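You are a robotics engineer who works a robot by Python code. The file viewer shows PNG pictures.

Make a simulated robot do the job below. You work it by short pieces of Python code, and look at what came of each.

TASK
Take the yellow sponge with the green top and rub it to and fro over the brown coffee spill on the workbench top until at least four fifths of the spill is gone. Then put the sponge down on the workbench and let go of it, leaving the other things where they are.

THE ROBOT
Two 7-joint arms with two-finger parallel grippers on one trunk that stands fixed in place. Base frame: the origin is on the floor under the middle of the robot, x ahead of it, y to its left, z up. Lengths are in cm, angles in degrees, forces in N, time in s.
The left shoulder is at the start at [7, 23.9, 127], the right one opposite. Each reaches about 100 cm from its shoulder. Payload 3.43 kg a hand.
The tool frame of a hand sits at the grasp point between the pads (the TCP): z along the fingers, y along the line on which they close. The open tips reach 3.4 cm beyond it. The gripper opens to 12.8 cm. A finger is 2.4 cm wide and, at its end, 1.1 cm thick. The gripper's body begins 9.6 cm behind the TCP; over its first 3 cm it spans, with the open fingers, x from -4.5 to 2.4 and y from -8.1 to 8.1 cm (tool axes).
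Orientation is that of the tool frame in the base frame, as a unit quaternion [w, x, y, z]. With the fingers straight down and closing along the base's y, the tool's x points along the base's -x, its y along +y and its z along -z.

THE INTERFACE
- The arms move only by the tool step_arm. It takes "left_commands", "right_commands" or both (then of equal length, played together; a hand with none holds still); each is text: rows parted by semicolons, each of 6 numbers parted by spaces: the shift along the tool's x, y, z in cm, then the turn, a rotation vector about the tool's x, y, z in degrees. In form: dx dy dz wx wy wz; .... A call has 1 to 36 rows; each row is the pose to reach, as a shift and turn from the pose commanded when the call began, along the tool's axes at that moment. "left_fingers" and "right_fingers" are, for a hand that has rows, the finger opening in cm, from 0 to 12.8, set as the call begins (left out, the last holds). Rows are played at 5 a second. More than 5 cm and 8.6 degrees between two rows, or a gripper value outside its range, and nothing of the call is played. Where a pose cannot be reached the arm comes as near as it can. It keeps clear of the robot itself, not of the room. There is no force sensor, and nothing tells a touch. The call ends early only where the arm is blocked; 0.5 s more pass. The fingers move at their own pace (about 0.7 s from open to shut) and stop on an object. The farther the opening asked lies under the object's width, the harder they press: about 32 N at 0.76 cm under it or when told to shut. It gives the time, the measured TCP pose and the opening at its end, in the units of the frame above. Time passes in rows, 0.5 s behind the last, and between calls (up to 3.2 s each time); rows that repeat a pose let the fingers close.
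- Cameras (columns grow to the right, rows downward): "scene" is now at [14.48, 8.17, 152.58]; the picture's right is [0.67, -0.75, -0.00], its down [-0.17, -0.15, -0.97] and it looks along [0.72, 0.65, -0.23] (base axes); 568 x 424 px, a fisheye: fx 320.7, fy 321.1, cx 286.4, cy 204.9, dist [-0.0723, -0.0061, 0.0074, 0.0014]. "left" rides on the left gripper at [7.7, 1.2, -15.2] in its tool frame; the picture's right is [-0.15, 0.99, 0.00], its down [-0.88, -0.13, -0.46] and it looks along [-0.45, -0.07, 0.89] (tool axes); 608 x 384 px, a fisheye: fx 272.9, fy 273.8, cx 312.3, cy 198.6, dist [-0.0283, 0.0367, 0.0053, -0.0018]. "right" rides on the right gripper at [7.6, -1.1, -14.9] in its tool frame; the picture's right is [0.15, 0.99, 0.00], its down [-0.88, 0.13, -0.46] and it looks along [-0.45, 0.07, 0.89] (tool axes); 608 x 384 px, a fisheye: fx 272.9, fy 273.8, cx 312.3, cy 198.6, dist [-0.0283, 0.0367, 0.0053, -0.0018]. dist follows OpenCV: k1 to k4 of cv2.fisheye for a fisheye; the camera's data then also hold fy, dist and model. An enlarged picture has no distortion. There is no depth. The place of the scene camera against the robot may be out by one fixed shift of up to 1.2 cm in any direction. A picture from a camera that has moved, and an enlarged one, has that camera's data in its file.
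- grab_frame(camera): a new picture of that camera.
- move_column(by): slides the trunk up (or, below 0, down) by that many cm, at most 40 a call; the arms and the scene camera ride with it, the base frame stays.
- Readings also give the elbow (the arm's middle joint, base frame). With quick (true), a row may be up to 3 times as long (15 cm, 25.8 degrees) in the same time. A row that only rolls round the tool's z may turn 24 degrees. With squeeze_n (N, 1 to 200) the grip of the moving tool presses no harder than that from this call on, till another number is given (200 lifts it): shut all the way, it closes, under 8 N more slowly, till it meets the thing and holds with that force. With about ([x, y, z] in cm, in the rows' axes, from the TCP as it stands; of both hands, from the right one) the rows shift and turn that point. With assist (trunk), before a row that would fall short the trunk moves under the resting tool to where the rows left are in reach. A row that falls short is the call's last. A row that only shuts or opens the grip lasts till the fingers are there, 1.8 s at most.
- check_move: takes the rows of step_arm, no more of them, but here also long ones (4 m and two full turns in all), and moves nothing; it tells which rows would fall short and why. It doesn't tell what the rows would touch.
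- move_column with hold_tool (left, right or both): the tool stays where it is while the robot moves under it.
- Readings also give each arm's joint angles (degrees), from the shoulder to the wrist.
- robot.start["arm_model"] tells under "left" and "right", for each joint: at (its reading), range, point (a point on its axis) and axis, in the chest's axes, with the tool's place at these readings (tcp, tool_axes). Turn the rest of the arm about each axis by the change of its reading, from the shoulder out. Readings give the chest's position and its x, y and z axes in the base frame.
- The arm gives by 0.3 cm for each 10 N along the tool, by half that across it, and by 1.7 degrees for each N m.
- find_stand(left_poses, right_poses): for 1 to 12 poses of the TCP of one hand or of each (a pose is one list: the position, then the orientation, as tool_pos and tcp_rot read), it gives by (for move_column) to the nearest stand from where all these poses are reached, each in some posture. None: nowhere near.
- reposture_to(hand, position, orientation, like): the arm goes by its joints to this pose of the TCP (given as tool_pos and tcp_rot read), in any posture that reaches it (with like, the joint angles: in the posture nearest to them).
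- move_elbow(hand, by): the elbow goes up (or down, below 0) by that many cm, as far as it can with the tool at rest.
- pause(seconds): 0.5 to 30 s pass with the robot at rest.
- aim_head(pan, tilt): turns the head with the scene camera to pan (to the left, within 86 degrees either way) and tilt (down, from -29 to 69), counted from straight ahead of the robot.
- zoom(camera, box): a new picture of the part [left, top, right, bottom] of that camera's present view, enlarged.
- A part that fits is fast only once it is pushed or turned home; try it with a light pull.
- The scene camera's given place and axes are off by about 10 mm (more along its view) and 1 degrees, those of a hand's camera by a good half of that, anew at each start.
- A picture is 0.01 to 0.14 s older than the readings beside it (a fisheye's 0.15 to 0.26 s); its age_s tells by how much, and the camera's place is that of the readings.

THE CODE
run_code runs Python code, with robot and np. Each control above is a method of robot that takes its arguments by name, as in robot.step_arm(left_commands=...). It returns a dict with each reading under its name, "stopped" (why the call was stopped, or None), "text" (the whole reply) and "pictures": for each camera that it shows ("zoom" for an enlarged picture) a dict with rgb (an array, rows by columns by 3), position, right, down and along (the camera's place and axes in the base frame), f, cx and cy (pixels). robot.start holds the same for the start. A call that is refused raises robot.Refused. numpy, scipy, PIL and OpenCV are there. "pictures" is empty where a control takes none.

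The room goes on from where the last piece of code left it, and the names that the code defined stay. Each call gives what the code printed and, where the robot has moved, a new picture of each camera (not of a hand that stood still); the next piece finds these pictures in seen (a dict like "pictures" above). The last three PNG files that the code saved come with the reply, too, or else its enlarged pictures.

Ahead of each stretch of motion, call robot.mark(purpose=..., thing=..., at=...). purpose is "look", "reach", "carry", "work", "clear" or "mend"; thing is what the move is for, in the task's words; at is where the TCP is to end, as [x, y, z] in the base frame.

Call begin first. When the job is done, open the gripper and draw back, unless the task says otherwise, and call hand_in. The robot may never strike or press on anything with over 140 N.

Request:
begin()

```text
The code runs in /workdir/runs/start0.
t: 0.0
left_tool_pos: [47.14, 47.91, 114.95]
left_tcp_rot: [-0.001, -0.001, 1.0, 0.0]
left_opening: 12.79
left_joint angles: [-20.1, 115.6, 19.8, 114.0, 111.2, -78.4, 30.8]
left_elbow: [17.03, 62.2, 144.35]
right_tool_pos: [59.18, -11.06, 120.69]
right_tcp_rot: [0.0, 0.0, 1.0, -0.001]
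right_opening: 12.8
right_joint angles: [103.9, 28.0, -82.9, 96.9, -76.1, 101.8, -108.9]
right_elbow: [44.94, -41.17, 136.95]
trunk travel left (down, up): [-75.0, 19.0]
chest position: [0.4, 0.15, 126.99]
chest axes: [[1.0, 0.0, -0.0036], [0.0, 1.0, -0.0013], [0.0036, 0.0013, 1.0]]
head pan, tilt: [41.8, 13.3]
at 0 s; pictures: scene, right, left
```

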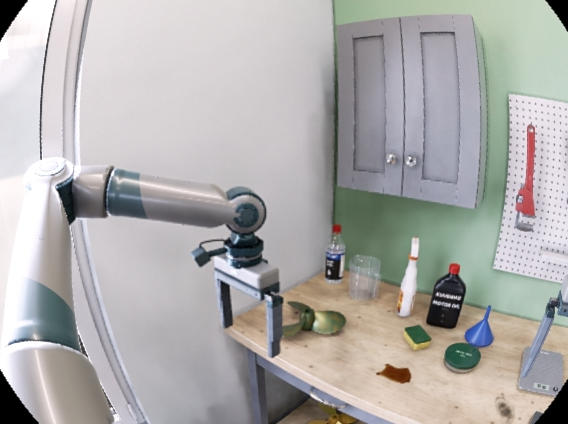

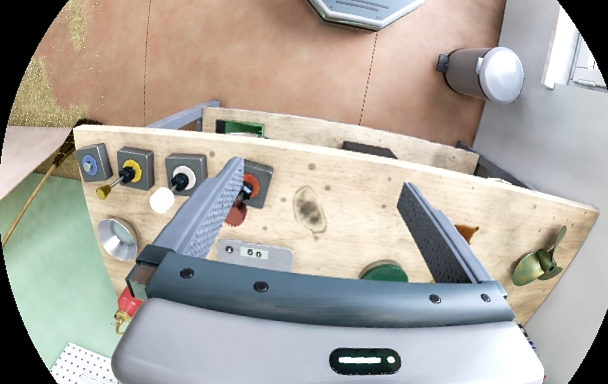

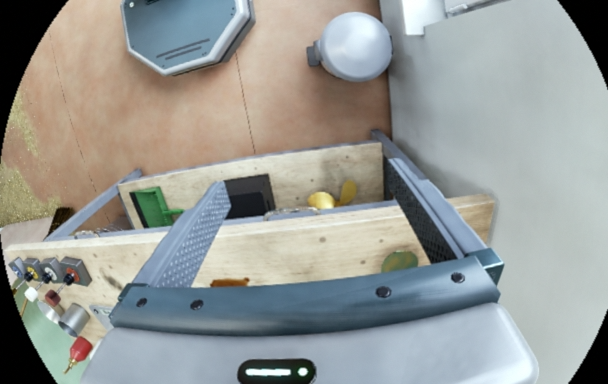

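```python
s=robot.start
print({k:v for k,v in s.items() if k not in('pictures','text')})
for k,p in s['pictures'].items():
    print(k,{a:b for a,b in p.items() if a!='rgb'})
z=robot.zoom(camera='scene',box=[350,290,500,410])
print({a:b for a,b in z['pictures']['zoom'].items() if a!='rgb'})
```

```text
{'stopped': None, 't': 0.0, 'left_tool_pos': [47.14, 47.91, 114.95], 'left_tcp_rot': [-0.001, -0.001, 1.0, 0.0], 'left_opening': 12.79, 'left_joint angles': [-20.1, 115.6, 19.8, 114.0, 111.2, -78.4, 30.8], 'left_elbow': [17.03, 62.2, 144.35], 'right_tool_pos': [59.18, -11.06, 120.69], 'right_tcp_rot': [0.0, 0.0, 1.0, -0.001], 'right_opening': 12.8, 'right_joint angles': [103.9, 28.0, -82.9, 96.9, -76.1, 101.8, -108.9], 'right_elbow': [44.94, -41.17, 136.95], 'trunk travel left (down, up)': [-75.0, 19.0], 'chest position': [0.4, 0.15, 126.99], 'chest axes': [[1.0, 0.0, -0.0036], [0.0, 1.0, -0.0013], [0.0036, 0.0013, 1.0]], 'head pan, tilt': [41.8, 13.3], 'arm_model': {'left': {'at': [-20.11, 115.64, 19.82, 114.02, 111.17, -78.39, 30.84], 'range': [[-66.0, 170.0], [-23.0, 147.0], [-147.0, 147.0], [2.0, 144.0], [-164.0, 164.0], [-115.0, 115.0], [-172.0, 172.0]], 'point': [[6.54, 16.17, 0.08], [6.54, 23.78, 0.09], [8.43, 35.36, 5.33], [16.08, 61.9, 17.46], [26.91, 59.0, 16.52], [46.21, 47.54, 12.03], [46.25, 47.55, 6.53]], 'axis': [[0.0, -1.0, -0.0013], [0.9403, 0.0004, -0.3404], [-0.1473, -0.901, -0.408], [0.0301, 0.4083, -0.9124], [-0.8431, 0.5007, 0.1962], [-0.5115, -0.8592, -0.0055], [-0.0072, -0.0021, 1.0]], 'slides': [False, False, False, False, False, False, False], 'tcp': [46.38, 47.59, -11.57], 'tool_axes': [[-1.0, -0.0012, -0.0072], [-0.0012, 1.0, 0.0021], [0.0072, 0.0021, -1.0]]}, 'right': {'at': [103.89, 27.99, -82.9, 96.87, -76.05, 101.76, -108.92], 'range': [[-66.0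, 170.0], [-23.0, 147.0], [-147.0, 147.0], [2.0, 144.0], [-164.0, 164.0], [-115.0, 115.0], [-172.0, 172.0]], 'point': [[6.54, -16.49, 0.04], [6.54, -24.11, 0.03], [17.55, -30.14, 2.79], [44.6, -41.36, 9.98], [50.95, -32.57, 13.0], [58.18, -11.38, 17.74], [58.22, -11.37, 12.24]], 'axis': [[0.0, -1.0, -0.0013], [0.2436, 0.0012, -0.9699], [0.8564, -0.4696, 0.2145], [-0.298, -0.1104, 0.9482], [0.3161, 0.9258, 0.2071], [-0.946, 0.3242, -0.0054], [0.0062, 0.0015, -1.0]], 'slides': [False, False, False, False, False, False, False], 'tcp': [58.33, -11.34, -5.86], 'tool_axes': [[-1.0, 0.0, -0.0062], [0.0, 1.0, 0.0015], [0.0062, 0.0015, -1.0]]}}}
scene {'position': array([ 14.48,   8.17, 152.58]), 'right': array([ 0.6662, -0.7458, -0.0015]), 'down': array([-0.1747, -0.1542, -0.9725]), 'along': array([ 0.725 ,  0.6481, -0.233 ]), 'f': 320.7, 'cx': 286.4, 'cy': 204.9, 'fy': 321.1, 'dist': array([-0.0723, -0.0061,  0.0074,  0.0014]), 'model': 'fisheye', 'age_s': 0.207}
right {'position': array([ 51.64, -12.19, 135.51]), 'right': array([-0.1475,  0.989 , -0.0016]), 'down': array([0.8808, 0.1321, 0.4546]), 'along': array([ 0.4498,  0.0657, -0.8907]), 'f': 272.9, 'cx': 312.3, 'cy': 198.6, 'fy': 273.8, 'dist': array([-0.0283,  0.0367,  0.0053, -0.0018]), 'model': 'fisheye', 'age_s': 0.229}
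left {'position': array([ 39.44,  49.  , 130.16]), 'right': array([ 0.1452,  0.9894, -0.0012]), 'down': array([ 0.8811, -0.1288,  0.4549]), 'along': array([ 0.4499, -0.0671, -0.8905]), 'f': 272.9, 'cx': 312.3, 'cy': 198.6, 'fy': 273.8, 'dist': array([-0.0283,  0.0367,  0.0053, -0.0018]), 'model': 'fisheye', 'age_s': 0.218}
{'position': array([ 14.48,   8.17, 152.58]), 'right': array([ 0.6662, -0.7458, -0.0015]), 'down': array([-0.1747, -0.1542, -0.9725]), 'along': array([ 0.725 ,  0.6481, -0.233 ]), 'f': 635.7, 'cx': -132.3, 'cy': -140.1, 'age_s': 0.207}
at 0 s; pictures: 002_zoom.png
```

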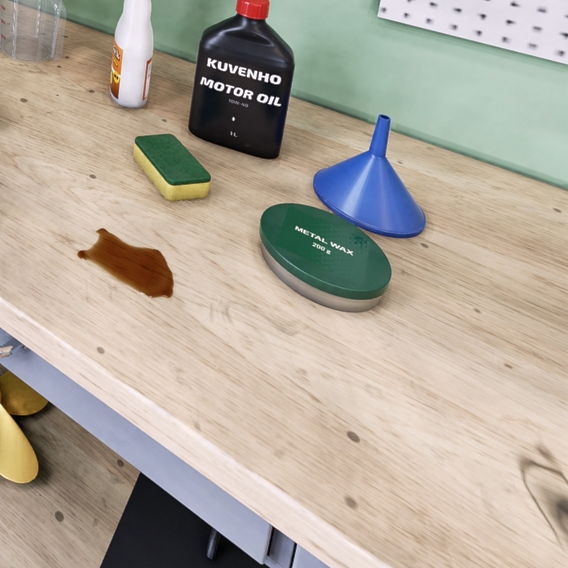

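```python
import cv2
from PIL import Image
def ray(p,u,v):
    if p.get('model')=='fisheye':
        K=np.array([[p['f'],0,p['cx']],[0,p['fy'],p['cy']],[0,0,1]])
        x=(u-p['cx'])/p['f']; y=(v-p['cy'])/p['fy']
        rd=np.hypot(x,y); th=rd; k=p['dist']
        for _ in range(30):
            f=th*(1+k[0]*th**2+k[1]*th**4+k[2]*th**6+k[3]*th**8)-rd
            df=1+3*k[0]*th**2+5*k[1]*th**4+7*k[2]*th**6+9*k[3]*th**8
            th-=f/df
        d=np.array([x/rd*np.sin(th),y/rd*np.sin(th),np.cos(th)]) if rd>1e-9 else np.array([0,0,1.])
    else:
        d=np.array([(u-p['cx'])/p['f'],(v-p['cy'])/p.get('fy',p['f']),1.])
    w=d[0]*np.array(p['right'])+d[1]*np.array(p['down'])+d[2]*np.array(p['along'])
    return np.array(p['position'],float),w/np.linalg.norm(w)
def onz(p,u,v,z):
    o,d=ray(p,u,v); return o+d*(z-o[2])/d[2]
def proj(p,X):
    X=np.atleast_2d(X)-np.array(p['position'])
    c=np.stack([X@np.array(p['right']),X@np.array(p['down']),X@np.array(p['along'])],1)
    if p.get('model')=='fisheye':
        r=np.hypot(c[:,0],c[:,1]); th=np.arctan2(r,c[:,2]); k=p['dist']
        rd=th*(1+k[0]*th**2+k[1]*th**4+k[2]*th**6+k[3]*th**8)
        return np.stack([p['cx']+p['f']*rd*c[:,0]/r,p['cy']+p['fy']*rd*c[:,1]/r],1)
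    return np.stack([p['cx']+p['f']*c[:,0]/c[:,2],p['cy']+p.get('fy',p['f'])*c[:,1]/c[:,2]],1)
def tri(rs):
    A=np.zeros((3,3));b=np.zeros(3)
    for o,d in rs:
        M=np.eye(3)-np.outer(d,d);A+=M;b+=M@o
    X=np.linalg.solve(A,b)
    return X,[float(np.linalg.norm(np.cross(X-o,d))) for o,d in rs]
Z0=z['pictures']['zoom']
zr=robot.zoom(camera='right',box=[280,150,520,300])['pictures']['zoom']
zl=robot.zoom(camera='left',box=[170,190,410,300])['pictures']['zoom']
zs=robot.zoom(camera='scene',box=[360,320,450,400])['pictures']['zoom']
for q in (zr,zl,zs): print(q['rgb'].shape,{a:b for a,b in q.items() if a!='rgb'})
```

```text
(608, 608, 3) {'position': array([ 51.64, -12.19, 135.51]), 'right': array([-0.1475,  0.989 , -0.0016]), 'down': array([0.8808, 0.1321, 0.4546]), 'along': array([ 0.4498,  0.0657, -0.8907]), 'f': 532.5, 'cx': 66.6, 'cy': 232.3, 'age_s': 0.229}
(608, 608, 3) {'position': array([ 39.44,  49.  , 130.16]), 'right': array([ 0.1452,  0.9894, -0.0012]), 'down': array([ 0.8811, -0.1288,  0.4549]), 'along': array([ 0.4499, -0.0671, -0.8905]), 'f': 604.0, 'cx': 368.7, 'cy': 183.4, 'age_s': 0.218}
(568, 568, 3) {'position': array([ 14.48,   8.17, 152.58]), 'right': array([ 0.6662, -0.7458, -0.0015]), 'down': array([-0.1747, -0.1542, -0.9725]), 'along': array([ 0.725 ,  0.6481, -0.233 ]), 'f': 1228.4, 'cx': -305.3, 'cy': -474.7, 'age_s': 0.207}
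at 0 s; pictures: 003_zoom.png, 004_zoom.png, 005_zoom.png
```

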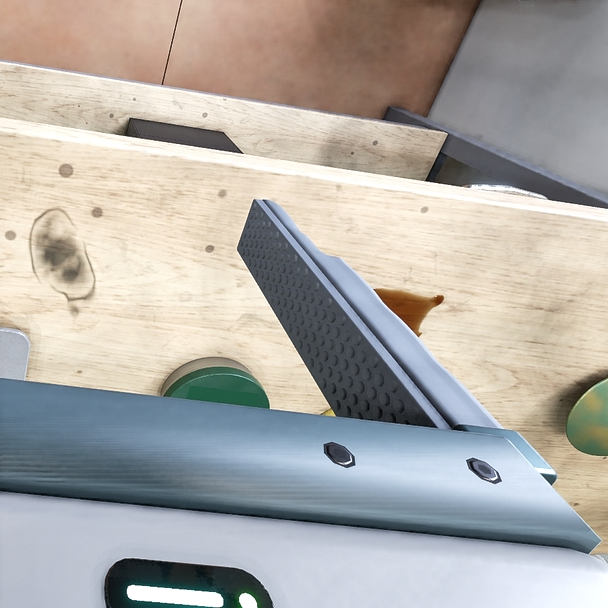

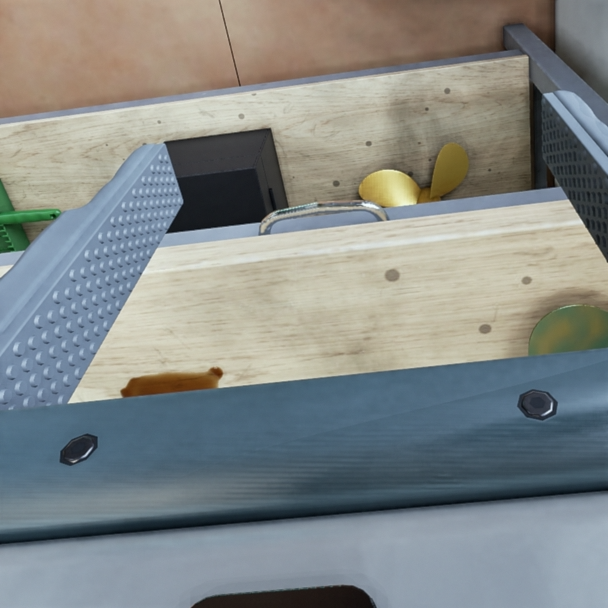

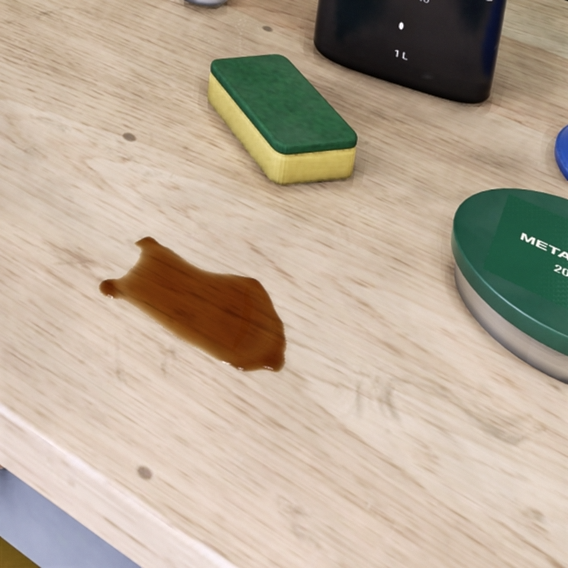

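```python
print(tri([ray(zs,108,288),ray(zr,439,299),ray(zl,216,373)]))
print(tri([ray(zs,108,288),ray(zr,439,299)]))
print(tri([ray(zs,108,288),ray(zl,216,373)]))
print(tri([ray(zr,439,299),ray(zl,216,373)]))
print(tri([ray(zs,144,473),ray(zr,424,210)]))
print(tri([ray(Z0,353,437),ray(zr,210,249)]))
print(tri([ray(Z0,350,502),ray(zr,222,193)]))
```

```text
(array([76.43576877, 30.06460119, 90.3856144 ]), [0.5238483459335261, 0.31304855230133616, 0.26396663450273156])
(array([76.93813031, 30.47568543, 89.91417051]), [0.36388674630973944, 0.3638867463097347])
(array([75.78111034, 30.23397394, 91.16135343]), [0.2573783918371164, 0.2573783918371196])
(array([76.43352181, 29.84185124, 90.13320046]), [0.03976424233967141, 0.039764242339668666])
(array([67.5805841 , 24.42597379, 89.68793277]), [0.1884056310430583, 0.18840563104304395])
(array([73.81008218,  4.82791989, 90.99705135]), [0.05794317074054589, 0.057943170740522625])
(array([68.16445596,  4.46641308, 90.68434393]), [0.05552106737022272, 0.05552106737024694])
at 0 s; pictures: none, as the robot has not moved
```

```python
robot.mark(purpose='look',thing='sponge and coffee spill',at=s['left_tool_pos'])
r=robot.aim_head(pan=17,tilt=38)
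print(r['text'])
S1=robot.grab_frame(camera='scene')['pictures']['scene']
print({a:b for a,b in S1.items() if a!='rgb'})
print(proj(S1,np.array([[78,25,90],[92,25,92]])))
```

```text
t: 1.3
left_tool_pos: [47.13, 47.89, 114.91]
left_tcp_rot: [-0.001, -0.001, 1.0, -0.001]
left_opening: 12.79
left_joint angles: [-20.2, 115.6, 19.8, 114.0, 111.2, -78.4, 30.8]
left_elbow: [17.03, 62.2, 144.35]
right_tool_pos: [59.16, -11.06, 120.71]
right_tcp_rot: [0.0, 0.0, 1.0, -0.001]
right_opening: 12.8
right_joint angles: [103.9, 28.0, -82.9, 96.8, -76.0, 101.8, -108.9]
right_elbow: [44.94, -41.17, 136.95]
trunk travel left (down, up): [-75.0, 19.0]
chest position: [0.4, 0.15, 126.99]
chest axes: [[1.0, 0.0, -0.0036], [0.0, 1.0, -0.0013], [0.0036, 0.0013, 1.0]]
head pan, tilt: [16.9, 37.9]
{'position': array([ 15.84,   3.33, 147.6 ]), 'right': array([ 2.910e-01, -9.567e-01,  2.000e-04]), 'down': array([-0.591 , -0.1799, -0.7863]), 'along': array([ 0.7523,  0.2287, -0.6178]), 'f': 320.7, 'cx': 286.4, 'cy': 204.9, 'fy': 321.1, 'dist': array([-0.0723, -0.0061,  0.0074,  0.0014]), 'model': 'fisheye', 'age_s': 0.2}
[[276.66337866 221.99798576]
 [291.10743789 187.66779795]]
at 1 s; pictures: scene
```

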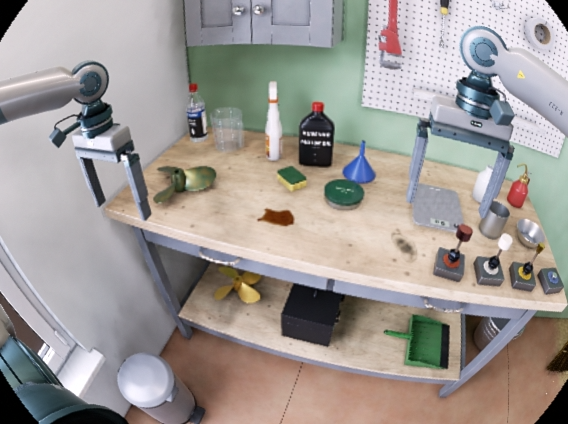

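```python
za=robot.zoom(camera='scene',box=[240,140,340,240])['pictures']['zoom']
zb=robot.zoom(camera='scene',box=[262,150,322,210])['pictures']['zoom']
zc=robot.zoom(camera='scene',box=[150,70,400,290])['pictures']['zoom']
for q in (za,zb,zc): print(q['rgb'].shape,{a:b for a,b in q.items() if a!='rgb'})
```

```text
(568, 568, 3) {'position': array([ 15.84,   3.33, 147.6 ]), 'right': array([ 2.910e-01, -9.567e-01,  2.000e-04]), 'down': array([-0.591 , -0.1799, -0.7863]), 'along': array([ 0.7523,  0.2287, -0.6178]), 'f': 1773.2, 'cx': 262.8, 'cy': 369.4, 'age_s': 0.2}
(568, 568, 3) {'position': array([ 15.84,   3.33, 147.6 ]), 'right': array([ 2.910e-01, -9.567e-01,  2.000e-04]), 'down': array([-0.591 , -0.1799, -0.7863]), 'along': array([ 0.7523,  0.2287, -0.6178]), 'f': 2118.9, 'cx': 245.9, 'cy': 450.9, 'age_s': 0.2}
(568, 568, 3) {'position': array([ 15.84,   3.33, 147.6 ]), 'right': array([ 2.910e-01, -9.567e-01,  2.000e-04]), 'down': array([-0.591 , -0.1799, -0.7863]), 'along': array([ 0.7523,  0.2287, -0.6178]), 'f': 624.7, 'cx': 313.8, 'cy': 346.3, 'age_s': 0.2}
at 1 s; pictures: 009_zoom.png, 010_zoom.png, 011_zoom.png
```

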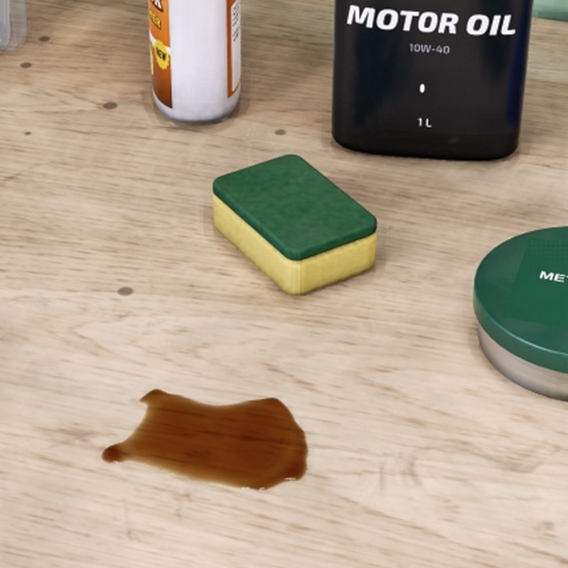

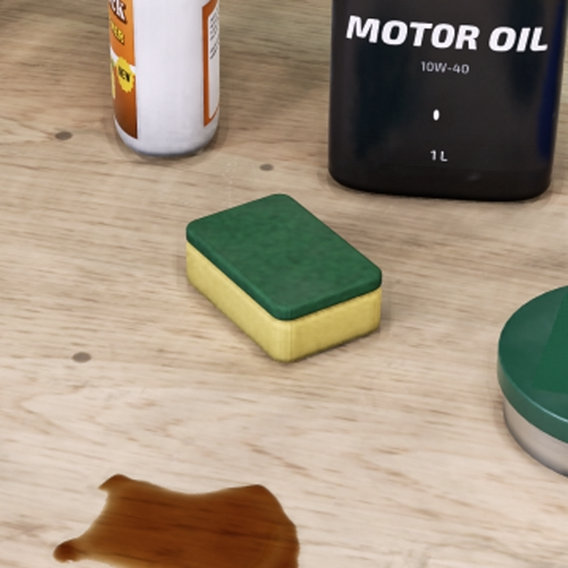

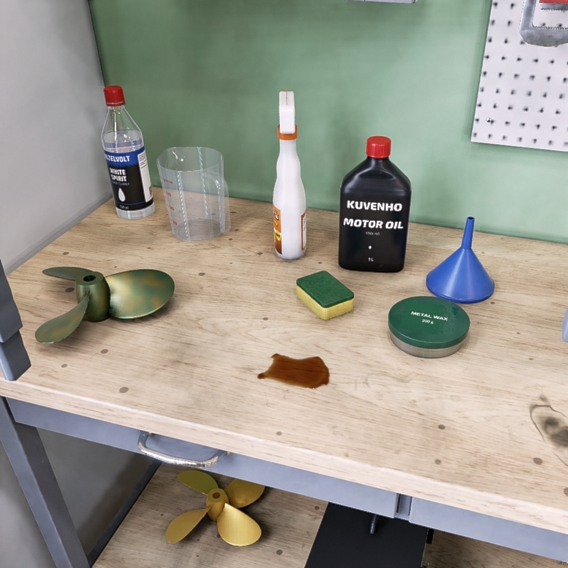

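```python
np.set_printoptions(precision=2,suppress=True)
print('nub',tri([ray(za,111,454),ray(zr,439,299),ray(zl,216,373)]), onz(za,111,454,90.1))
zt=90.1
for h in (3.0,3.4):
    c=[onz(zb,u,v,zt+h) for u,v in [(182,227),(281,189),(386,274),(284,315)]]
    c=np.array(c);print(h,c,c.mean(0),[np.linalg.norm(c[i]-c[(i+1)%4]) for i in range(4)])
print('bottom',[onz(zb,u,v,zt) for u,v in [(185,279),(286,366),(383,327)]])
print('spill',np.array([onz(za,u,v,zt) for u,v in [(102,455),(140,400),(157,389),(215,405),(275,398),(305,435),(305,475),(265,489),(200,481)]]))
print('oil',[onz(zc,u,v,zt) for u,v in [(340,268),(404,271)]])
print('spray',onz(zc,290,261,zt))
print('tin',[onz(zc,u,v,zt+3.5) for u,v in [(388,318),(470,322),(428,296),(430,347)]])
print('prop',onz(zc,174,285,zt+2),onz(zc,90,318,zt))
print('edge',onz(zc,100,410,zt),onz(zc,500,505,zt))
```

```text
nub (array([76.52, 29.75, 90.29]), [0.3357966361540367, 0.11724753361240264, 0.23017917998200252]) [77.19 29.83 90.1 ]
3.0 [[ 97.99  31.52  93.1 ]
 [102.75  27.94  93.1 ]
 [ 96.87  21.14  93.1 ]
 [ 92.25  24.75  93.1 ]] [97.46 26.34 93.1 ] [np.float64(5.954084060077318), np.float64(8.987652268246142), np.float64(5.86271280881117), np.float64(8.870108523591334)]
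3.4 [[ 97.38  31.31  93.5 ]
 [102.11  27.76  93.5 ]
 [ 96.27  21.01  93.5 ]
 [ 91.69  24.6   93.5 ]] [96.86 26.17 93.5 ] [np.float64(5.910384360553821), np.float64(8.921687847928748), np.float64(5.819683723975847), np.float64(8.805006809656708)]
bottom [array([98.03, 31.43, 90.1 ]), array([92.48, 24.69, 90.1 ]), array([96.86, 21.16, 90.1 ])]
spill [[76.99 30.23 90.1 ]
 [81.59 29.91 90.1 ]
 [82.69 29.38 90.1 ]
 [82.32 26.1  90.1 ]
 [83.76 23.32 90.1 ]
 [81.38 21.04 90.1 ]
 [78.48 20.22 90.1 ]
 [76.94 21.79 90.1 ]
 [76.57 24.98 90.1 ]]
oil [array([108.7 ,  26.71,  90.1 ]), array([111.  ,  15.67,  90.1 ])]
spray [108.43  35.97  90.1 ]
tin [array([91.31, 14.76, 93.6 ]), array([93.83,  3.01, 93.6 ]), array([98.92,  9.98, 93.6 ]), array([86.17,  7.74, 93.6 ])]
prop [92.33 50.59 92.1 ] [82.48 60.57 90.1 ]
edge [64.64 47.63 90.1 ] [64.29 -3.86 90.1 ]
at 1 s; pictures: none, as the robot has not moved
```

```python
from scipy.spatial.transform import Rotation as Rot, Slerp
def Rq(q): return Rot.from_quat([q[1],q[2],q[3],q[0]])
def qR(R):
    q=R.as_quat(); return [float(q[3]),float(q[0]),float(q[1]),float(q[2])]
def ori(az,t,flip=False):
    a=np.radians(az);t=np.radians(t)
    zt_=np.array([np.sin(t)*np.cos(a),np.sin(t)*np.sin(a),-np.cos(t)])
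    y=np.array([-np.sin(a),np.cos(a),0.])
    if flip:y=-y
    return Rot.from_matrix(np.stack([np.cross(y,zt_),y,zt_],1))
C=np.array([96.9,26.3,92.0])
for az in (51,45,40,35,-39,-32,-25):
    for t in (35,40,45,50,55,60):
        R=ori(az,t); zz=R.as_matrix()[:,2]
        p=C-2.3*zz
        w=p-23.6*zz
        r=robot.find_stand(left_poses=[list(map(float,p))+qR(R)])
        print(az,t,p,'wrist',w,round(float(np.hypot(w[0]-6.94,w[1]-23.9)),1),r['text'][:120].replace('\n',' | '))
```

```text
51 35 [96.07 25.27 93.88] wrist [ 87.55  14.76 113.22] 81.1 by: None
51 40 [95.97 25.15 93.76] wrist [ 86.42  13.36 111.84] 80.2 by: None
51 45 [95.88 25.04 93.63] wrist [ 85.37  12.07 110.31] 79.3 by: None
51 50 [95.79 24.93 93.48] wrist [ 84.41  10.88 108.65] 78.6 by: None
51 55 [95.71 24.84 93.32] wrist [ 83.55   9.81 106.86] 77.9 by: None
51 60 [95.65 24.75 93.15] wrist [ 82.78   8.87 104.95] 77.3 by: None
45 35 [95.97 25.37 93.88] wrist [ 86.4   15.8  113.22] 79.9 by: None
45 40 [95.85 25.25 93.76] wrist [ 85.13  14.53 111.84] 78.7 by: None
45 45 [95.75 25.15 93.63] wrist [ 83.95  13.35 110.31] 77.7 by: None
45 50 [95.65 25.05 93.48] wrist [ 82.87  12.27 108.65] 76.8 by: None
45 55 [95.57 24.97 93.32] wrist [ 81.9   11.3  106.86] 76.0 by: None
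45 60 [95.49 24.89 93.15] wrist [ 81.04  10.44 104.95] 75.3 by: None
40 35 [95.89 25.45 93.88] wrist [ 85.52  16.75 113.22] 78.9 by: None
40 40 [95.77 25.35 93.76] wrist [ 84.15  15.6  111.84] 77.7 by: None
40 45 [95.65 25.25 93.63] wrist [ 82.87  14.53 110.31] 76.5 by: None
40 50 [95.55 25.17 93.48] wrist [ 81.7   13.55 108.65] 75.5 by: None
40 55 [95.46 25.09 93.32] wrist [ 80.65  12.66 106.86] 74.6 by: None
40 60 [95.37 25.02 93.15] wrist [ 79.72  11.88 104.95] 73.8 by: None
35 35 [95.82 25.54 93.88] wrist [ 84.73  17.78 113.22] 78.0 by: None
35 40 [95.69 25.45 93.76] wrist [ 83.26  16.75 111.84] 76.7 by: None
35 45 [95.57 25.37 93.63] wrist [ 81.9   15.8  110.31] 75.4 by: None
35 50 [95.46 25.29 93.48] wrist [ 80.65  14.92 108.65] 74.3 by: None
35 55 [95.36 25.22 93.32] wrist [ 79.52  14.13 106.86] 73.2 by: None
35 60 [95.27 25.16 93.15] wrist [ 78.53  13.43 104.95] 72.3 by: -20.0
-39 35 [95.87 27.13 93.88] wrist [ 85.36  35.65 113.22] 79.3 by: None
-39 40 [95.75 27.23 93.76] wrist [ 83.96  36.78 111.84] 78.1 by: None
-39 45 [95.64 27.32 93.63] wrist [ 82.67  37.83 110.31] 77.0 by: None
-39 50 [95.53 27.41 93.48] wrist [ 81.48  38.79 108.65] 76.0 by: None
-39 55 [95.44 27.49 93.32] wrist [ 80.41  39.65 106.86] 75.1 by: None
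-39 60 [95.35 27.55 93.15] wrist [ 79.47  40.42 104.95] 74.4 by: None
-32 35 [95.78 27.   93.88] wrist [ 84.3   34.17 113.22] 78.0 by: None
-32 40 [95.65 27.08 93.76] wrist [ 82.78  35.12 111.84] 76.7 by: None
-32 45 [95.52 27.16 93.63] wrist [ 81.37  36.   110.31] 75.4 by: None
-32 50 [95.41 27.23 93.48] wrist [ 80.07  36.81 108.65] 74.3 by: None
-32 55 [95.3  27.3  93.32] wrist [ 78.91  37.54 106.86] 73.2 by: None
-32 60 [95.21 27.36 93.15] wrist [ 77.88  38.19 104.95] 72.4 by: -20.0
-25 35 [95.7  26.86 93.88] wrist [ 83.44  32.58 113.22] 77.0 by: None
-25 40 [95.56 26.92 93.76] wrist [ 81.81  33.34 111.84] 75.5 by: None
-25 45 [95.43 26.99 93.63] wrist [ 80.3   34.04 110.31] 74.1 by: None
-25 50 [95.3  27.04 93.48] wrist [ 78.92  34.68 108.65] 72.8 by: -20.0
-25 55 [95.19 27.1  93.32] wrist [ 77.67  35.27 106.86] 71.6 by: -20.0
-25 60 [95.09 27.14 93.15] wrist [ 76.57  35.78 104.95] 70.6 by: -20.0
at 1 s; pictures: scene
```

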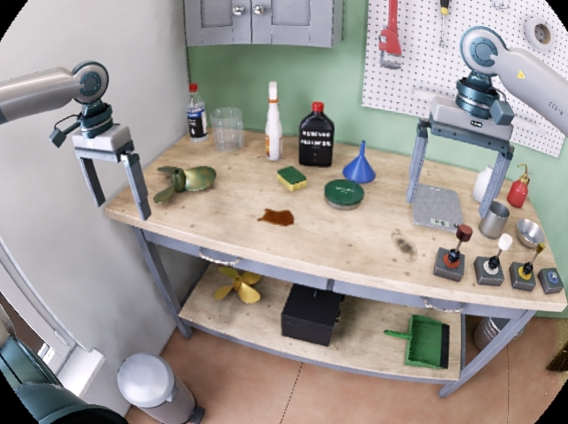

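```python
AM=s['arm_model']
def fk(q,side='left',chest=(0.4,0.15,126.99),cax=None,pts=False):
    m=AM[side]; R=np.eye(3); t=np.zeros(3); P=[]
    for i in range(7):
        a=np.array(m['axis'][i]);a=a/np.linalg.norm(a);p=np.array(m['point'][i])
        P.append(R@p+t)
        Ri=Rot.from_rotvec(a*np.radians(q[i]-m['at'][i])).as_matrix()
        t=R@(p-Ri@p)+t; R=R@Ri
    tcp=R@np.array(m['tcp'])+t; A=R@np.array(m['tool_axes']).T
    Cx=np.array(s['chest axes'] if cax is None else cax).T
    if pts: return Cx@tcp+chest,Cx@A,(Cx@np.array(P).T).T+chest
    return Cx@tcp+chest,Cx@A
q0=np.array(AM['left']['at'])
print(fk(q0,pts=True))
for e in (2,10,15,20,25,30,35,40,50,60):
    q=q0.copy();q[3]=e
    _,_,P=fk(q,pts=True);print(e,np.linalg.norm(P[5]-P[1]))
```

```text
(array([ 46.74,  47.72, 115.19]), array([[-1., -0.,  0.],
       [-0.,  1.,  0.],
       [-0.,  0., -1.]]), array([[  6.94,  16.32, 127.03],
       [  6.94,  23.93, 127.03],
       [  8.85,  35.52, 132.24],
       [ 16.54,  62.07, 144.31],
       [ 27.37,  59.17, 143.34],
       [ 46.65,  47.71, 138.79],
       [ 46.67,  47.71, 133.29]]))
2 76.59950009283914
10 76.7795650001307
15 76.7048323474962
20 76.48616968585813
25 76.12401099470569
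30 75.6190756247981
35 74.97236756838433
40 74.18517447749817
50 72.195894797875
60 69.66716258727938
at 1 s; pictures: none, as the robot has not moved
```

```python
def rowto(p0,R0,p,R):
    return np.r_[R0.inv().apply(np.array(p)-np.array(p0)),np.degrees((R0.inv()*R).as_rotvec())]
def fmt(rows): return '; '.join(' '.join('%.3f'%x for x in r) for r in rows)
r=robot.pause(seconds=0.5) if False else None
p0=np.array([47.13,47.89,114.91]);R0=Rq([-0.001,-0.001,1.0,-0.001])
for az,t in ((40,50),(-32,50)):
  R=ori(az,t);zz=R.as_matrix()[:,2]
  for d in (72,73,74,75,75.5,76,76.5):
    u=np.array([np.cos(np.radians(-az/4)),np.sin(np.radians(-az/4)),-0.05]);u/=np.linalg.norm(u)
    w=np.array([6.94,23.93,127.03])+d*u
    r=robot.check_move(left_commands=fmt([rowto(p0,R0,w+23.6*zz,R)]))
    print(az,d,r['text'][:400].replace('\n',' | '))
```

```text
40 72 left hand would fall short: row 1 (row 1: joint 1, 2 at its end (1 is at the shoulder); short by 16.5 cm and 20.0 degrees; another posture of the arm reaches the last pose; with assist the robot looks for a place from which the rows are in reach)
40 73 left hand would fall short: row 1 (row 1: joint 1, 2 at its end (1 is at the shoulder); short by 17.5 cm and 21.0 degrees; another posture of the arm reaches the last pose; with assist the robot looks for a place from which the rows are in reach)
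40 74 left hand would fall short: row 1 (row 1: joint 1, 2 at its end (1 is at the shoulder); short by 18.3 cm and 21.0 degrees; another posture of the arm reaches the last pose; with assist the robot looks for a place from which the rows are in reach)
40 75 left hand would fall short: row 1 (row 1: joint 1, 2 at its end (1 is at the shoulder); short by 19.2 cm and 22.0 degrees; another posture of the arm reaches the last pose; with assist the robot looks for a place from which the rows are in reach)
40 75.5 left hand would fall short: row 1 (row 1: joint 1, 2 at its end (1 is at the shoulder); short by 19.6 cm and 22.0 degrees; another posture of the arm reaches the last pose; with assist the robot looks for a place from which the rows are in reach)
40 76 left hand would fall short: row 1 (row 1: joint 1, 2 at its end (1 is at the shoulder); short by 20.1 cm and 23.0 degrees; another posture of the arm reaches the last pose; with assist the robot looks for a place from which the rows are in reach)
40 76.5 left hand would fall short: row 1 (row 1: joint 1, 2 at its end (1 is at the shoulder); short by 20.5 cm and 23.0 degrees; another posture of the arm reaches the last pose; with assist the robot looks for a place from which the rows are in reach)
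-32 72 left hand would fall short: row 1 (row 1: joint 1, 2 at its end (1 is at the shoulder); short by 8.8 cm and 9.0 degrees; another posture of the arm reaches the last pose; with assist the robot looks for a place from which the rows are in reach)
-32 73 left hand would fall short: row 1 (row 1: joint 1, 2 at its end (1 is at the shoulder); short by 9.8 cm and 10.0 degrees; another posture of the arm reaches the last pose; with assist the robot looks for a place from which the rows are in reach)
-32 74 left hand would fall short: row 1 (row 1: joint 1, 2 at its end (1 is at the shoulder); short by 11.0 cm and 12.0 degrees; another posture of the arm reaches the last pose; with assist the robot looks for a place from which the rows are in reach)
-32 75 left hand would fall short: row 1 (row 1: joint 1, 2 at its end (1 is at the shoulder); short by 12.0 cm and 13.0 degrees; another posture of the arm reaches the last pose; with assist the robot looks for a place from which the rows are in reach)
-32 75.5 left hand would fall short: row 1 (row 1: joint 1, 2 at its end (1 is at the shoulder); short by 12.4 cm and 13.0 degrees; another posture of the arm reaches the last pose; with assist the robot looks for a place from which the rows are in reach)
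-32 76 left hand would fall short: row 1 (row 1: joint 1, 2 at its end (1 is at the shoulder); short by 12.9 cm and 14.0 degrees; another posture of the arm reaches the last pose; with assist the robot looks for a place from which the rows are in reach)
-32 76.5 left hand would fall short: row 1 (row 1: joint 1, 2 at its end (1 is at the shoulder); short by 13.5 cm and 14.0 degrees; another posture of the arm reaches the last pose; with assist the robot looks for a place from which the rows are in reach)
at 1 s; pictures: scene
```

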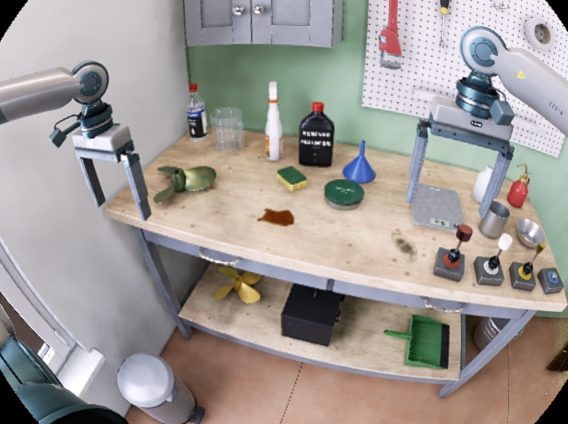

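```python
from scipy.optimize import least_squares
RNG=np.array(AM['left']['range'])
def ik(p,R,qs,chest,wq=0.002,qref=None):
    qref=qs if qref is None else qref
    def f(q):
        t,A=fk(q,chest=chest)
        return np.r_[t-p,20*(R.inv()*Rot.from_matrix(A)).as_rotvec(),wq*(q-qref)]
    r=least_squares(f,np.clip(qs,RNG[:,0]+3,RNG[:,1]-3),bounds=(RNG[:,0]+2,RNG[:,1]-2))
    return r.x,np.linalg.norm(r.fun[:6])
ch=np.array([0.4,0.15,126.99])
print('wall',onz(s['pictures']['left'],392,100,0),onz(s['pictures']['left'],392,130,0))
rng=np.random.default_rng(0)
for flip in (False,True):
    R=ori(-38,56,flip);zz=R.as_matrix()[:,2]
    pg=C-2.3*zz
    ppre=pg-7*zz+np.array([0,0,3+18])
    sols=[]
    for k in range(40):
        qs=rng.uniform(RNG[:,0]+5,RNG[:,1]-5);qs[3]=50
        q,e=ik(ppre,R,qs,ch,qref=q0,wq=0.0005)
        if e<0.1 and not any(np.abs(q-x).max()<8 for x in sols): sols.append(q)
    print('flip',flip,pg,ppre)
    for q in sols:
        _,_,P=fk(q,pts=True)
        print(q.round(0),'elbow',P[3],'dq',np.abs(q-q0).max().round(0))
```

```text
wall [57.95 85.1   0.  ] [73.1  84.04  0.  ]
flip False [95.4  27.47 93.29] [ 90.82  31.05 118.2 ]
[ 114.   31. -145.   54.    8.   33.  111.] elbow [ 42.65  44.17 139.72] dq 165.0
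[ 72.  29. -29.  54.  71. -69. -32.] elbow [ 44.35  43.04 118.02] dq 92.0
[ 87.  -7.  73.  54. 158.  91. 103.] elbow [ 49.82  21.81 125.39] dq 169.0
flip True [95.4  27.47 93.29] [ 90.82  31.05 118.2 ]
[ 85.  -6.  69.  54. 162.  92. -75.] elbow [ 49.79  22.16 124.41] dq 170.0
[  98.   39. -100.   54.  -51.   40.  -38.] elbow [ 42.01  48.38 131.29] dq 162.0
[ 70.  24. -16.  54.  61. -75. 145.] elbow [ 45.19  40.4  116.46] dq 114.0
at 1 s; pictures: none, as the robot has not moved
```

```python
zh=robot.zoom(camera='scene',box=[30,50,200,230])['pictures']['zoom']
im=zh['rgb'].copy()
pl=np.array([47.13,47.89,114.91])
for X,c in (([39.44,49,130.16],(255,0,0)),(pl,(0,255,0)),(pl+[0,0,23.6],(0,0,255)),([39.44-3,49,130.16],(255,255,0)),([39.44,49,133.16],(255,0,255)),(pl+[4.5,-8.1,9.6],(0,255,255)),(pl+[-2.4,-8.1,9.6],(0,255,255))):
    u,v=proj(zh,np.array(X,float))[0];cv2.circle(im,(int(u),int(v)),3,c,-1)
Image.fromarray(im).resize((1000,1000)).save('hand.png')
zh2=robot.zoom(camera='scene',box=[390,20,550,230])['pictures']['zoom']
Image.fromarray(zh2['rgb']).save('hand2.png')
```

```text
at 1 s; pictures: hand.png, hand2.png
```

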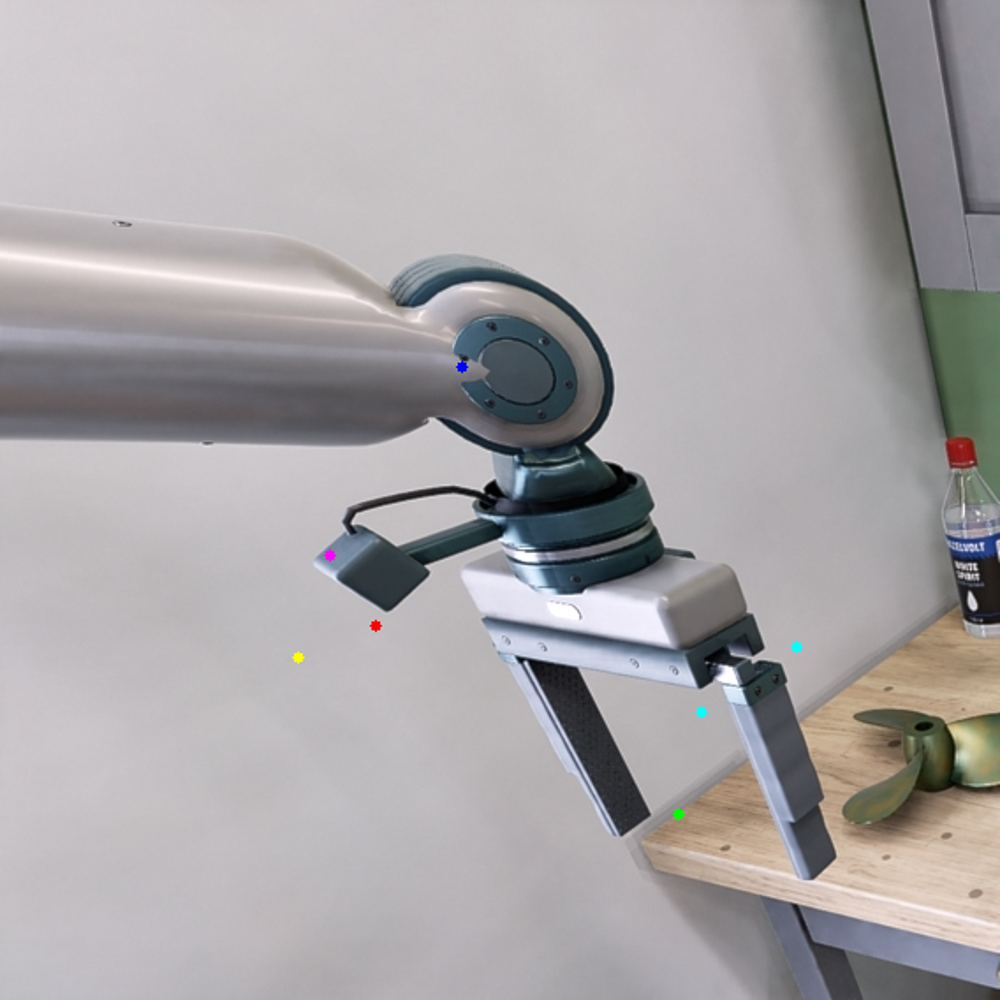

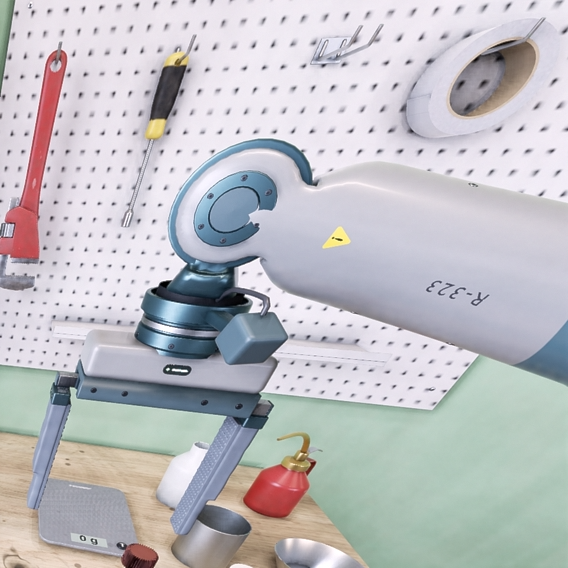

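```python
Rg=ori(-38,56);zz=Rg.as_matrix()[:,2]
pg=C-2.3*zz
ppre=pg-7*zz+np.array([0,0,2+18])
for q3 in (-29,-45,-60,-75,-90):
    def f(q):
        t,A=fk(q);return np.r_[t-ppre,20*(Rg.inv()*Rot.from_matrix(A)).as_rotvec(),0.2*(q[2]-q3)]
    q=least_squares(f,np.array([72,29,q3,54,71,-69,-32.])).x
    qg,e=ik(pg,Rg,q,ch-[0,0,18])
    print('q',q.round(0),'grasp',qg.round(0),round(e,3),'elbow',fk(qg,chest=ch-[0,0,18],pts=True)[2][3])
    for a in np.linspace(0,1,6):
        t,A,P=fk(q0+(q-q0)*a,pts=True);print('    ',t,'z',A[:,2],'elb',P[3],'wr',P[5])
```

```text
q [ 71.  29. -29.  54.  71. -69. -32.] grasp [ 74.  21. -30.  37.  71. -61. -43.] 0.001 elbow [ 46.79  37.44 100.34]
     [ 46.74  47.72 115.19] z [ 0.  0. -1.] elb [ 16.54  62.07 144.31] wr [ 46.65  47.71 138.79]
     [ 51.05  58.42 115.67] z [ 0.32 -0.13 -0.94] elb [ 10.37  66.24 133.64] wr [ 43.6   61.59 137.84]
     [ 56.77  63.75 111.42] z [ 0.53 -0.24 -0.82] elb [ 11.99  66.23 121.46] wr [ 44.37  69.41 130.69]
     [ 67.1   60.54 106.96] z [ 0.63 -0.35 -0.69] elb [ 20.76  62.03 112.78] wr [ 52.18  68.7  123.33]
     [ 80.22  48.7  108.12] z [ 0.66 -0.45 -0.6 ] elb [ 33.14  54.08 111.18] wr [ 64.63  59.28 122.33]
     [ 90.82  31.05 117.2 ] z [ 0.65 -0.51 -0.56] elb [ 44.15  43.16 117.48] wr [ 75.4   43.09 130.4 ]
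q [ 76.  34. -45.  54.  84. -61. -31.] grasp [ 76.  24. -45.  37.  84. -56. -42.] 0.001 elbow [ 46.49  39.1  101.82]
     [ 46.74  47.72 115.19] z [ 0.  0. -1.] elb [ 16.54  62.07 144.31] wr [ 46.65  47.71 138.79]
     [ 50.63  57.91 114.76] z [ 0.29 -0.16 -0.94] elb [ 10.31  66.15 134.23] wr [ 43.72  61.71 137.01]
     [ 56.55  62.34 109.97] z [ 0.5  -0.29 -0.82] elb [ 11.81  66.39 122.63] wr [ 44.84  69.11 129.32]
     [ 67.14  58.43 105.72] z [ 0.6  -0.4  -0.69] elb [ 20.38  62.77 114.49] wr [ 52.95  67.79 122.09]
     [ 80.19  46.9  107.5 ] z [ 0.64 -0.48 -0.6 ] elb [ 32.52  55.64 113.39] wr [ 65.19  58.27 121.73]
     [ 90.82  31.05 117.2 ] z [ 0.65 -0.51 -0.56] elb [ 43.31  45.72 120.07] wr [ 75.4   43.09 130.4 ]
q [ 81.  37. -60.  54.  95. -55. -30.] grasp [ 79.  26. -59.  37.  97. -51. -42.] 0.001 elbow [ 46.3   40.22 103.46]
     [ 46.74  47.72 115.19] z [ 0.  0. -1.] elb [ 16.54  62.07 144.31] wr [ 46.65  47.71 138.79]
     [ 50.23  57.47 113.95] z [ 0.28 -0.19 -0.94] elb [ 10.19  66.1  134.59] wr [ 43.71  61.92 136.2 ]
     [ 56.31  61.04 108.63] z [ 0.47 -0.33 -0.81] elb [ 11.69  66.47 123.37] wr [ 45.12  68.92 127.86]
     [ 67.15  56.43 104.48] z [ 0.58 -0.45 -0.68] elb [ 20.3   63.18 115.77] wr [ 53.55  66.96 120.65]
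     [ 80.16  45.12 106.79] z [ 0.61 -0.52 -0.6 ] elb [ 32.33  56.58 115.4 ] wr [ 65.69  57.28 120.92]
     [ 90.82  31.05 117.2 ] z [ 0.65 -0.51 -0.56] elb [ 42.72  47.35 122.85] wr [ 75.4   43.09 130.4 ]
q [ 87.  39. -75.  54. 107. -48. -32.] grasp [ 83.  27. -72.  37. 109. -47. -43.] 0.001 elbow [ 46.21  40.94 105.23]
     [ 46.74  47.72 115.19] z [ 0.  0. -1.] elb [ 16.54  62.07 144.31] wr [ 46.65  47.71 138.79]
     [ 49.78  56.98 113.13] z [ 0.26 -0.22 -0.94] elb [ 10.04  66.08 134.77] wr [ 43.63  62.2  135.31]
     [ 56.05  59.61 107.23] z [ 0.45 -0.39 -0.8 ] elb [ 11.67  66.51 123.76] wr [ 45.32  68.75 126.16]
     [ 67.15  54.18 103.15] z [ 0.55 -0.5  -0.67] elb [ 20.5   63.37 116.7 ] wr [ 54.14  66.01 118.89]
     [ 80.11  43.12 105.94] z [ 0.59 -0.55 -0.59] elb [ 32.5   57.06 117.26] wr [ 66.2   56.14 119.87]
     [ 90.82  31.05 117.2 ] z [ 0.65 -0.51 -0.56] elb [ 42.31  48.29 125.77] wr [ 75.4   43.09 130.4 ]
q [ 93.  39. -90.  54. 119. -43. -35.] grasp [ 87.  28. -86.  37. 123. -43. -46.] 0.001 elbow [ 46.21  41.25 107.09]
     [ 46.74  47.72 115.19] z [ 0.  0. -1.] elb [ 16.54  62.07 144.31] wr [ 46.65  47.71 138.79]
     [ 49.29  56.39 112.25] z [ 0.25 -0.26 -0.93] elb [  9.88  66.09 134.76] wr [ 43.5   62.53 134.29]
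     [ 55.76  57.88 105.75] z [ 0.43 -0.45 -0.78] elb [ 11.75  66.5  123.8 ] wr [ 45.5   68.51 124.16]
     [ 67.11  51.51 101.73] z [ 0.52 -0.56 -0.64] elb [ 20.99  63.35 117.29] wr [ 54.77  64.83 116.8 ]
     [ 80.    40.78 104.95] z [ 0.56 -0.59 -0.58] elb [ 33.01  57.11 118.96] wr [ 66.74  54.78 118.56]
     [ 90.82  31.05 117.2 ] z [ 0.65 -0.51 -0.56] elb [ 42.08  48.59 128.76] wr [ 75.4   43.09 130.4 ]
at 1 s; pictures: none, as the robot has not moved
```

```python
robot.mark(purpose='reach',thing='yellow sponge with the green top',at=[float(x) for x in pg])
try:
    r=robot.reposture_to(hand='left',position=[float(x) for x in ppre],orientation=qR(Rg),like=[76,34,-45,54,84,-61,-31])
    print(r['text'])
except robot.Refused as e:
    print('refused',e)
```

```text
t: 7.5
left_tool_pos: [90.79, 30.99, 117.13]
left_tcp_rot: [0.444, 0.288, 0.835, -0.152]
left_opening: 12.79
left_joint angles: [74.2, 34.0, -42.3, 57.1, 81.3, -62.4, -29.1]
left_elbow: [43.07, 46.09, 119.53]
right_tool_pos: [59.19, -11.09, 120.69]
right_tcp_rot: [0.0, 0.0, 1.0, -0.001]
right_opening: 12.8
right_joint angles: [103.8, 28.0, -82.9, 97.2, -76.1, 101.7, -108.6]
right_elbow: [45.26, -41.16, 136.87]
trunk travel left (down, up): [-75.0, 19.0]
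chest position: [0.54, 0.04, 127.15]
chest axes: [[1.0, 0.0, -0.0049], [0.0, 1.0, -0.0007], [0.0049, 0.0007, 1.0]]
head pan, tilt: [16.9, 37.9]
at 7 s; pictures: scene, left
```

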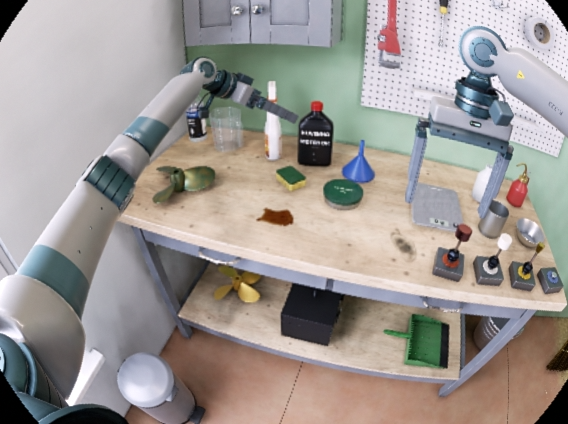

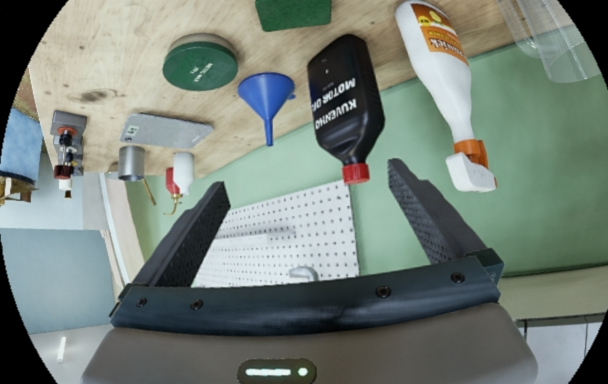

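```python
L1=seen['left']
r=robot.move_column(by=-18)
print(r['text'])
```

```text
t: 10.5
left_tool_pos: [90.76, 30.98, 99.28]
left_tcp_rot: [0.444, 0.288, 0.835, -0.153]
left_opening: 12.79
left_joint angles: [74.7, 34.0, -42.9, 56.5, 81.9, -62.3, -29.4]
left_elbow: [43.27, 45.82, 101.58]
right_tool_pos: [59.14, -11.13, 102.85]
right_tcp_rot: [0.0, 0.0, 1.0, -0.001]
right_opening: 12.8
right_joint angles: [103.9, 28.0, -82.9, 97.0, -76.0, 101.7, -108.7]
right_elbow: [45.07, -41.21, 119.02]
trunk travel left (down, up): [-57.0, 37.0]
chest position: [0.49, 0.03, 109.1]
chest axes: [[1.0, 0.0, -0.0047], [0.0, 1.0, -0.0007], [0.0047, 0.0007, 1.0]]
head pan, tilt: [16.9, 37.9]
at 10 s; pictures: scene, right, left
```

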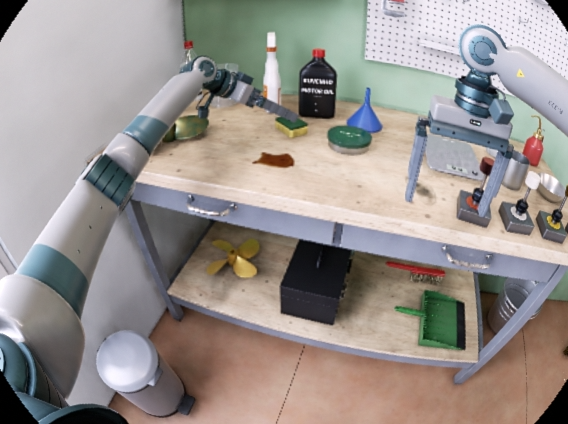

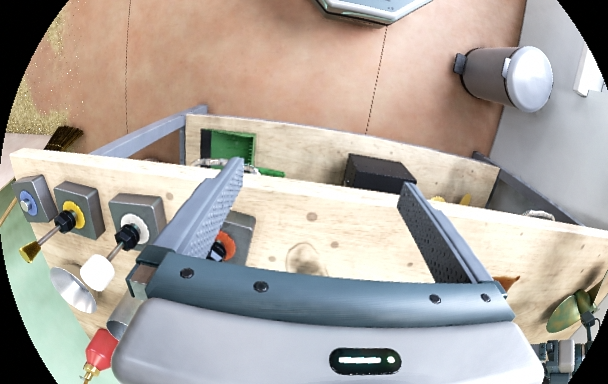

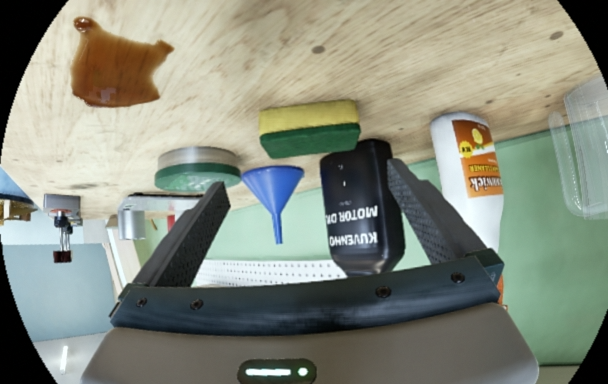

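```python
L2=seen['left'];S2=seen['scene'];cur=r
z1=robot.zoom(camera='left',box=[245,70,375,200])['pictures']['zoom']
z2=robot.zoom(camera='left',box=[50,0,200,130])['pictures']['zoom']
z3=robot.zoom(camera='scene',box=[240,90,330,180])['pictures']['zoom']
print({a:b for a,b in L2.items() if a!='rgb'})
for q in (z1,z2,z3): print(q['f'],q['cx'],q['cy'],q['rgb'].shape)
```

```text
{'position': array([ 78.2 ,  42.48, 101.5 ]), 'right': array([0.67, 0.73, 0.12]), 'down': array([ 0.01, -0.17,  0.98]), 'along': array([ 0.74, -0.66, -0.12]), 'f': 272.9, 'cx': 312.3, 'cy': 198.6, 'fy': 273.8, 'dist': array([-0.03,  0.04,  0.01, -0.  ]), 'model': 'fisheye', 'age_s': 0.241}
1149.1 314.8 601.2 (608, 608, 3)
324.9 696.6 696.6 (608, 608, 3)
1869.6 292.6 713.1 (568, 568, 3)
at 10 s; pictures: 076_zoom.png, 077_zoom.png, 078_zoom.png
```

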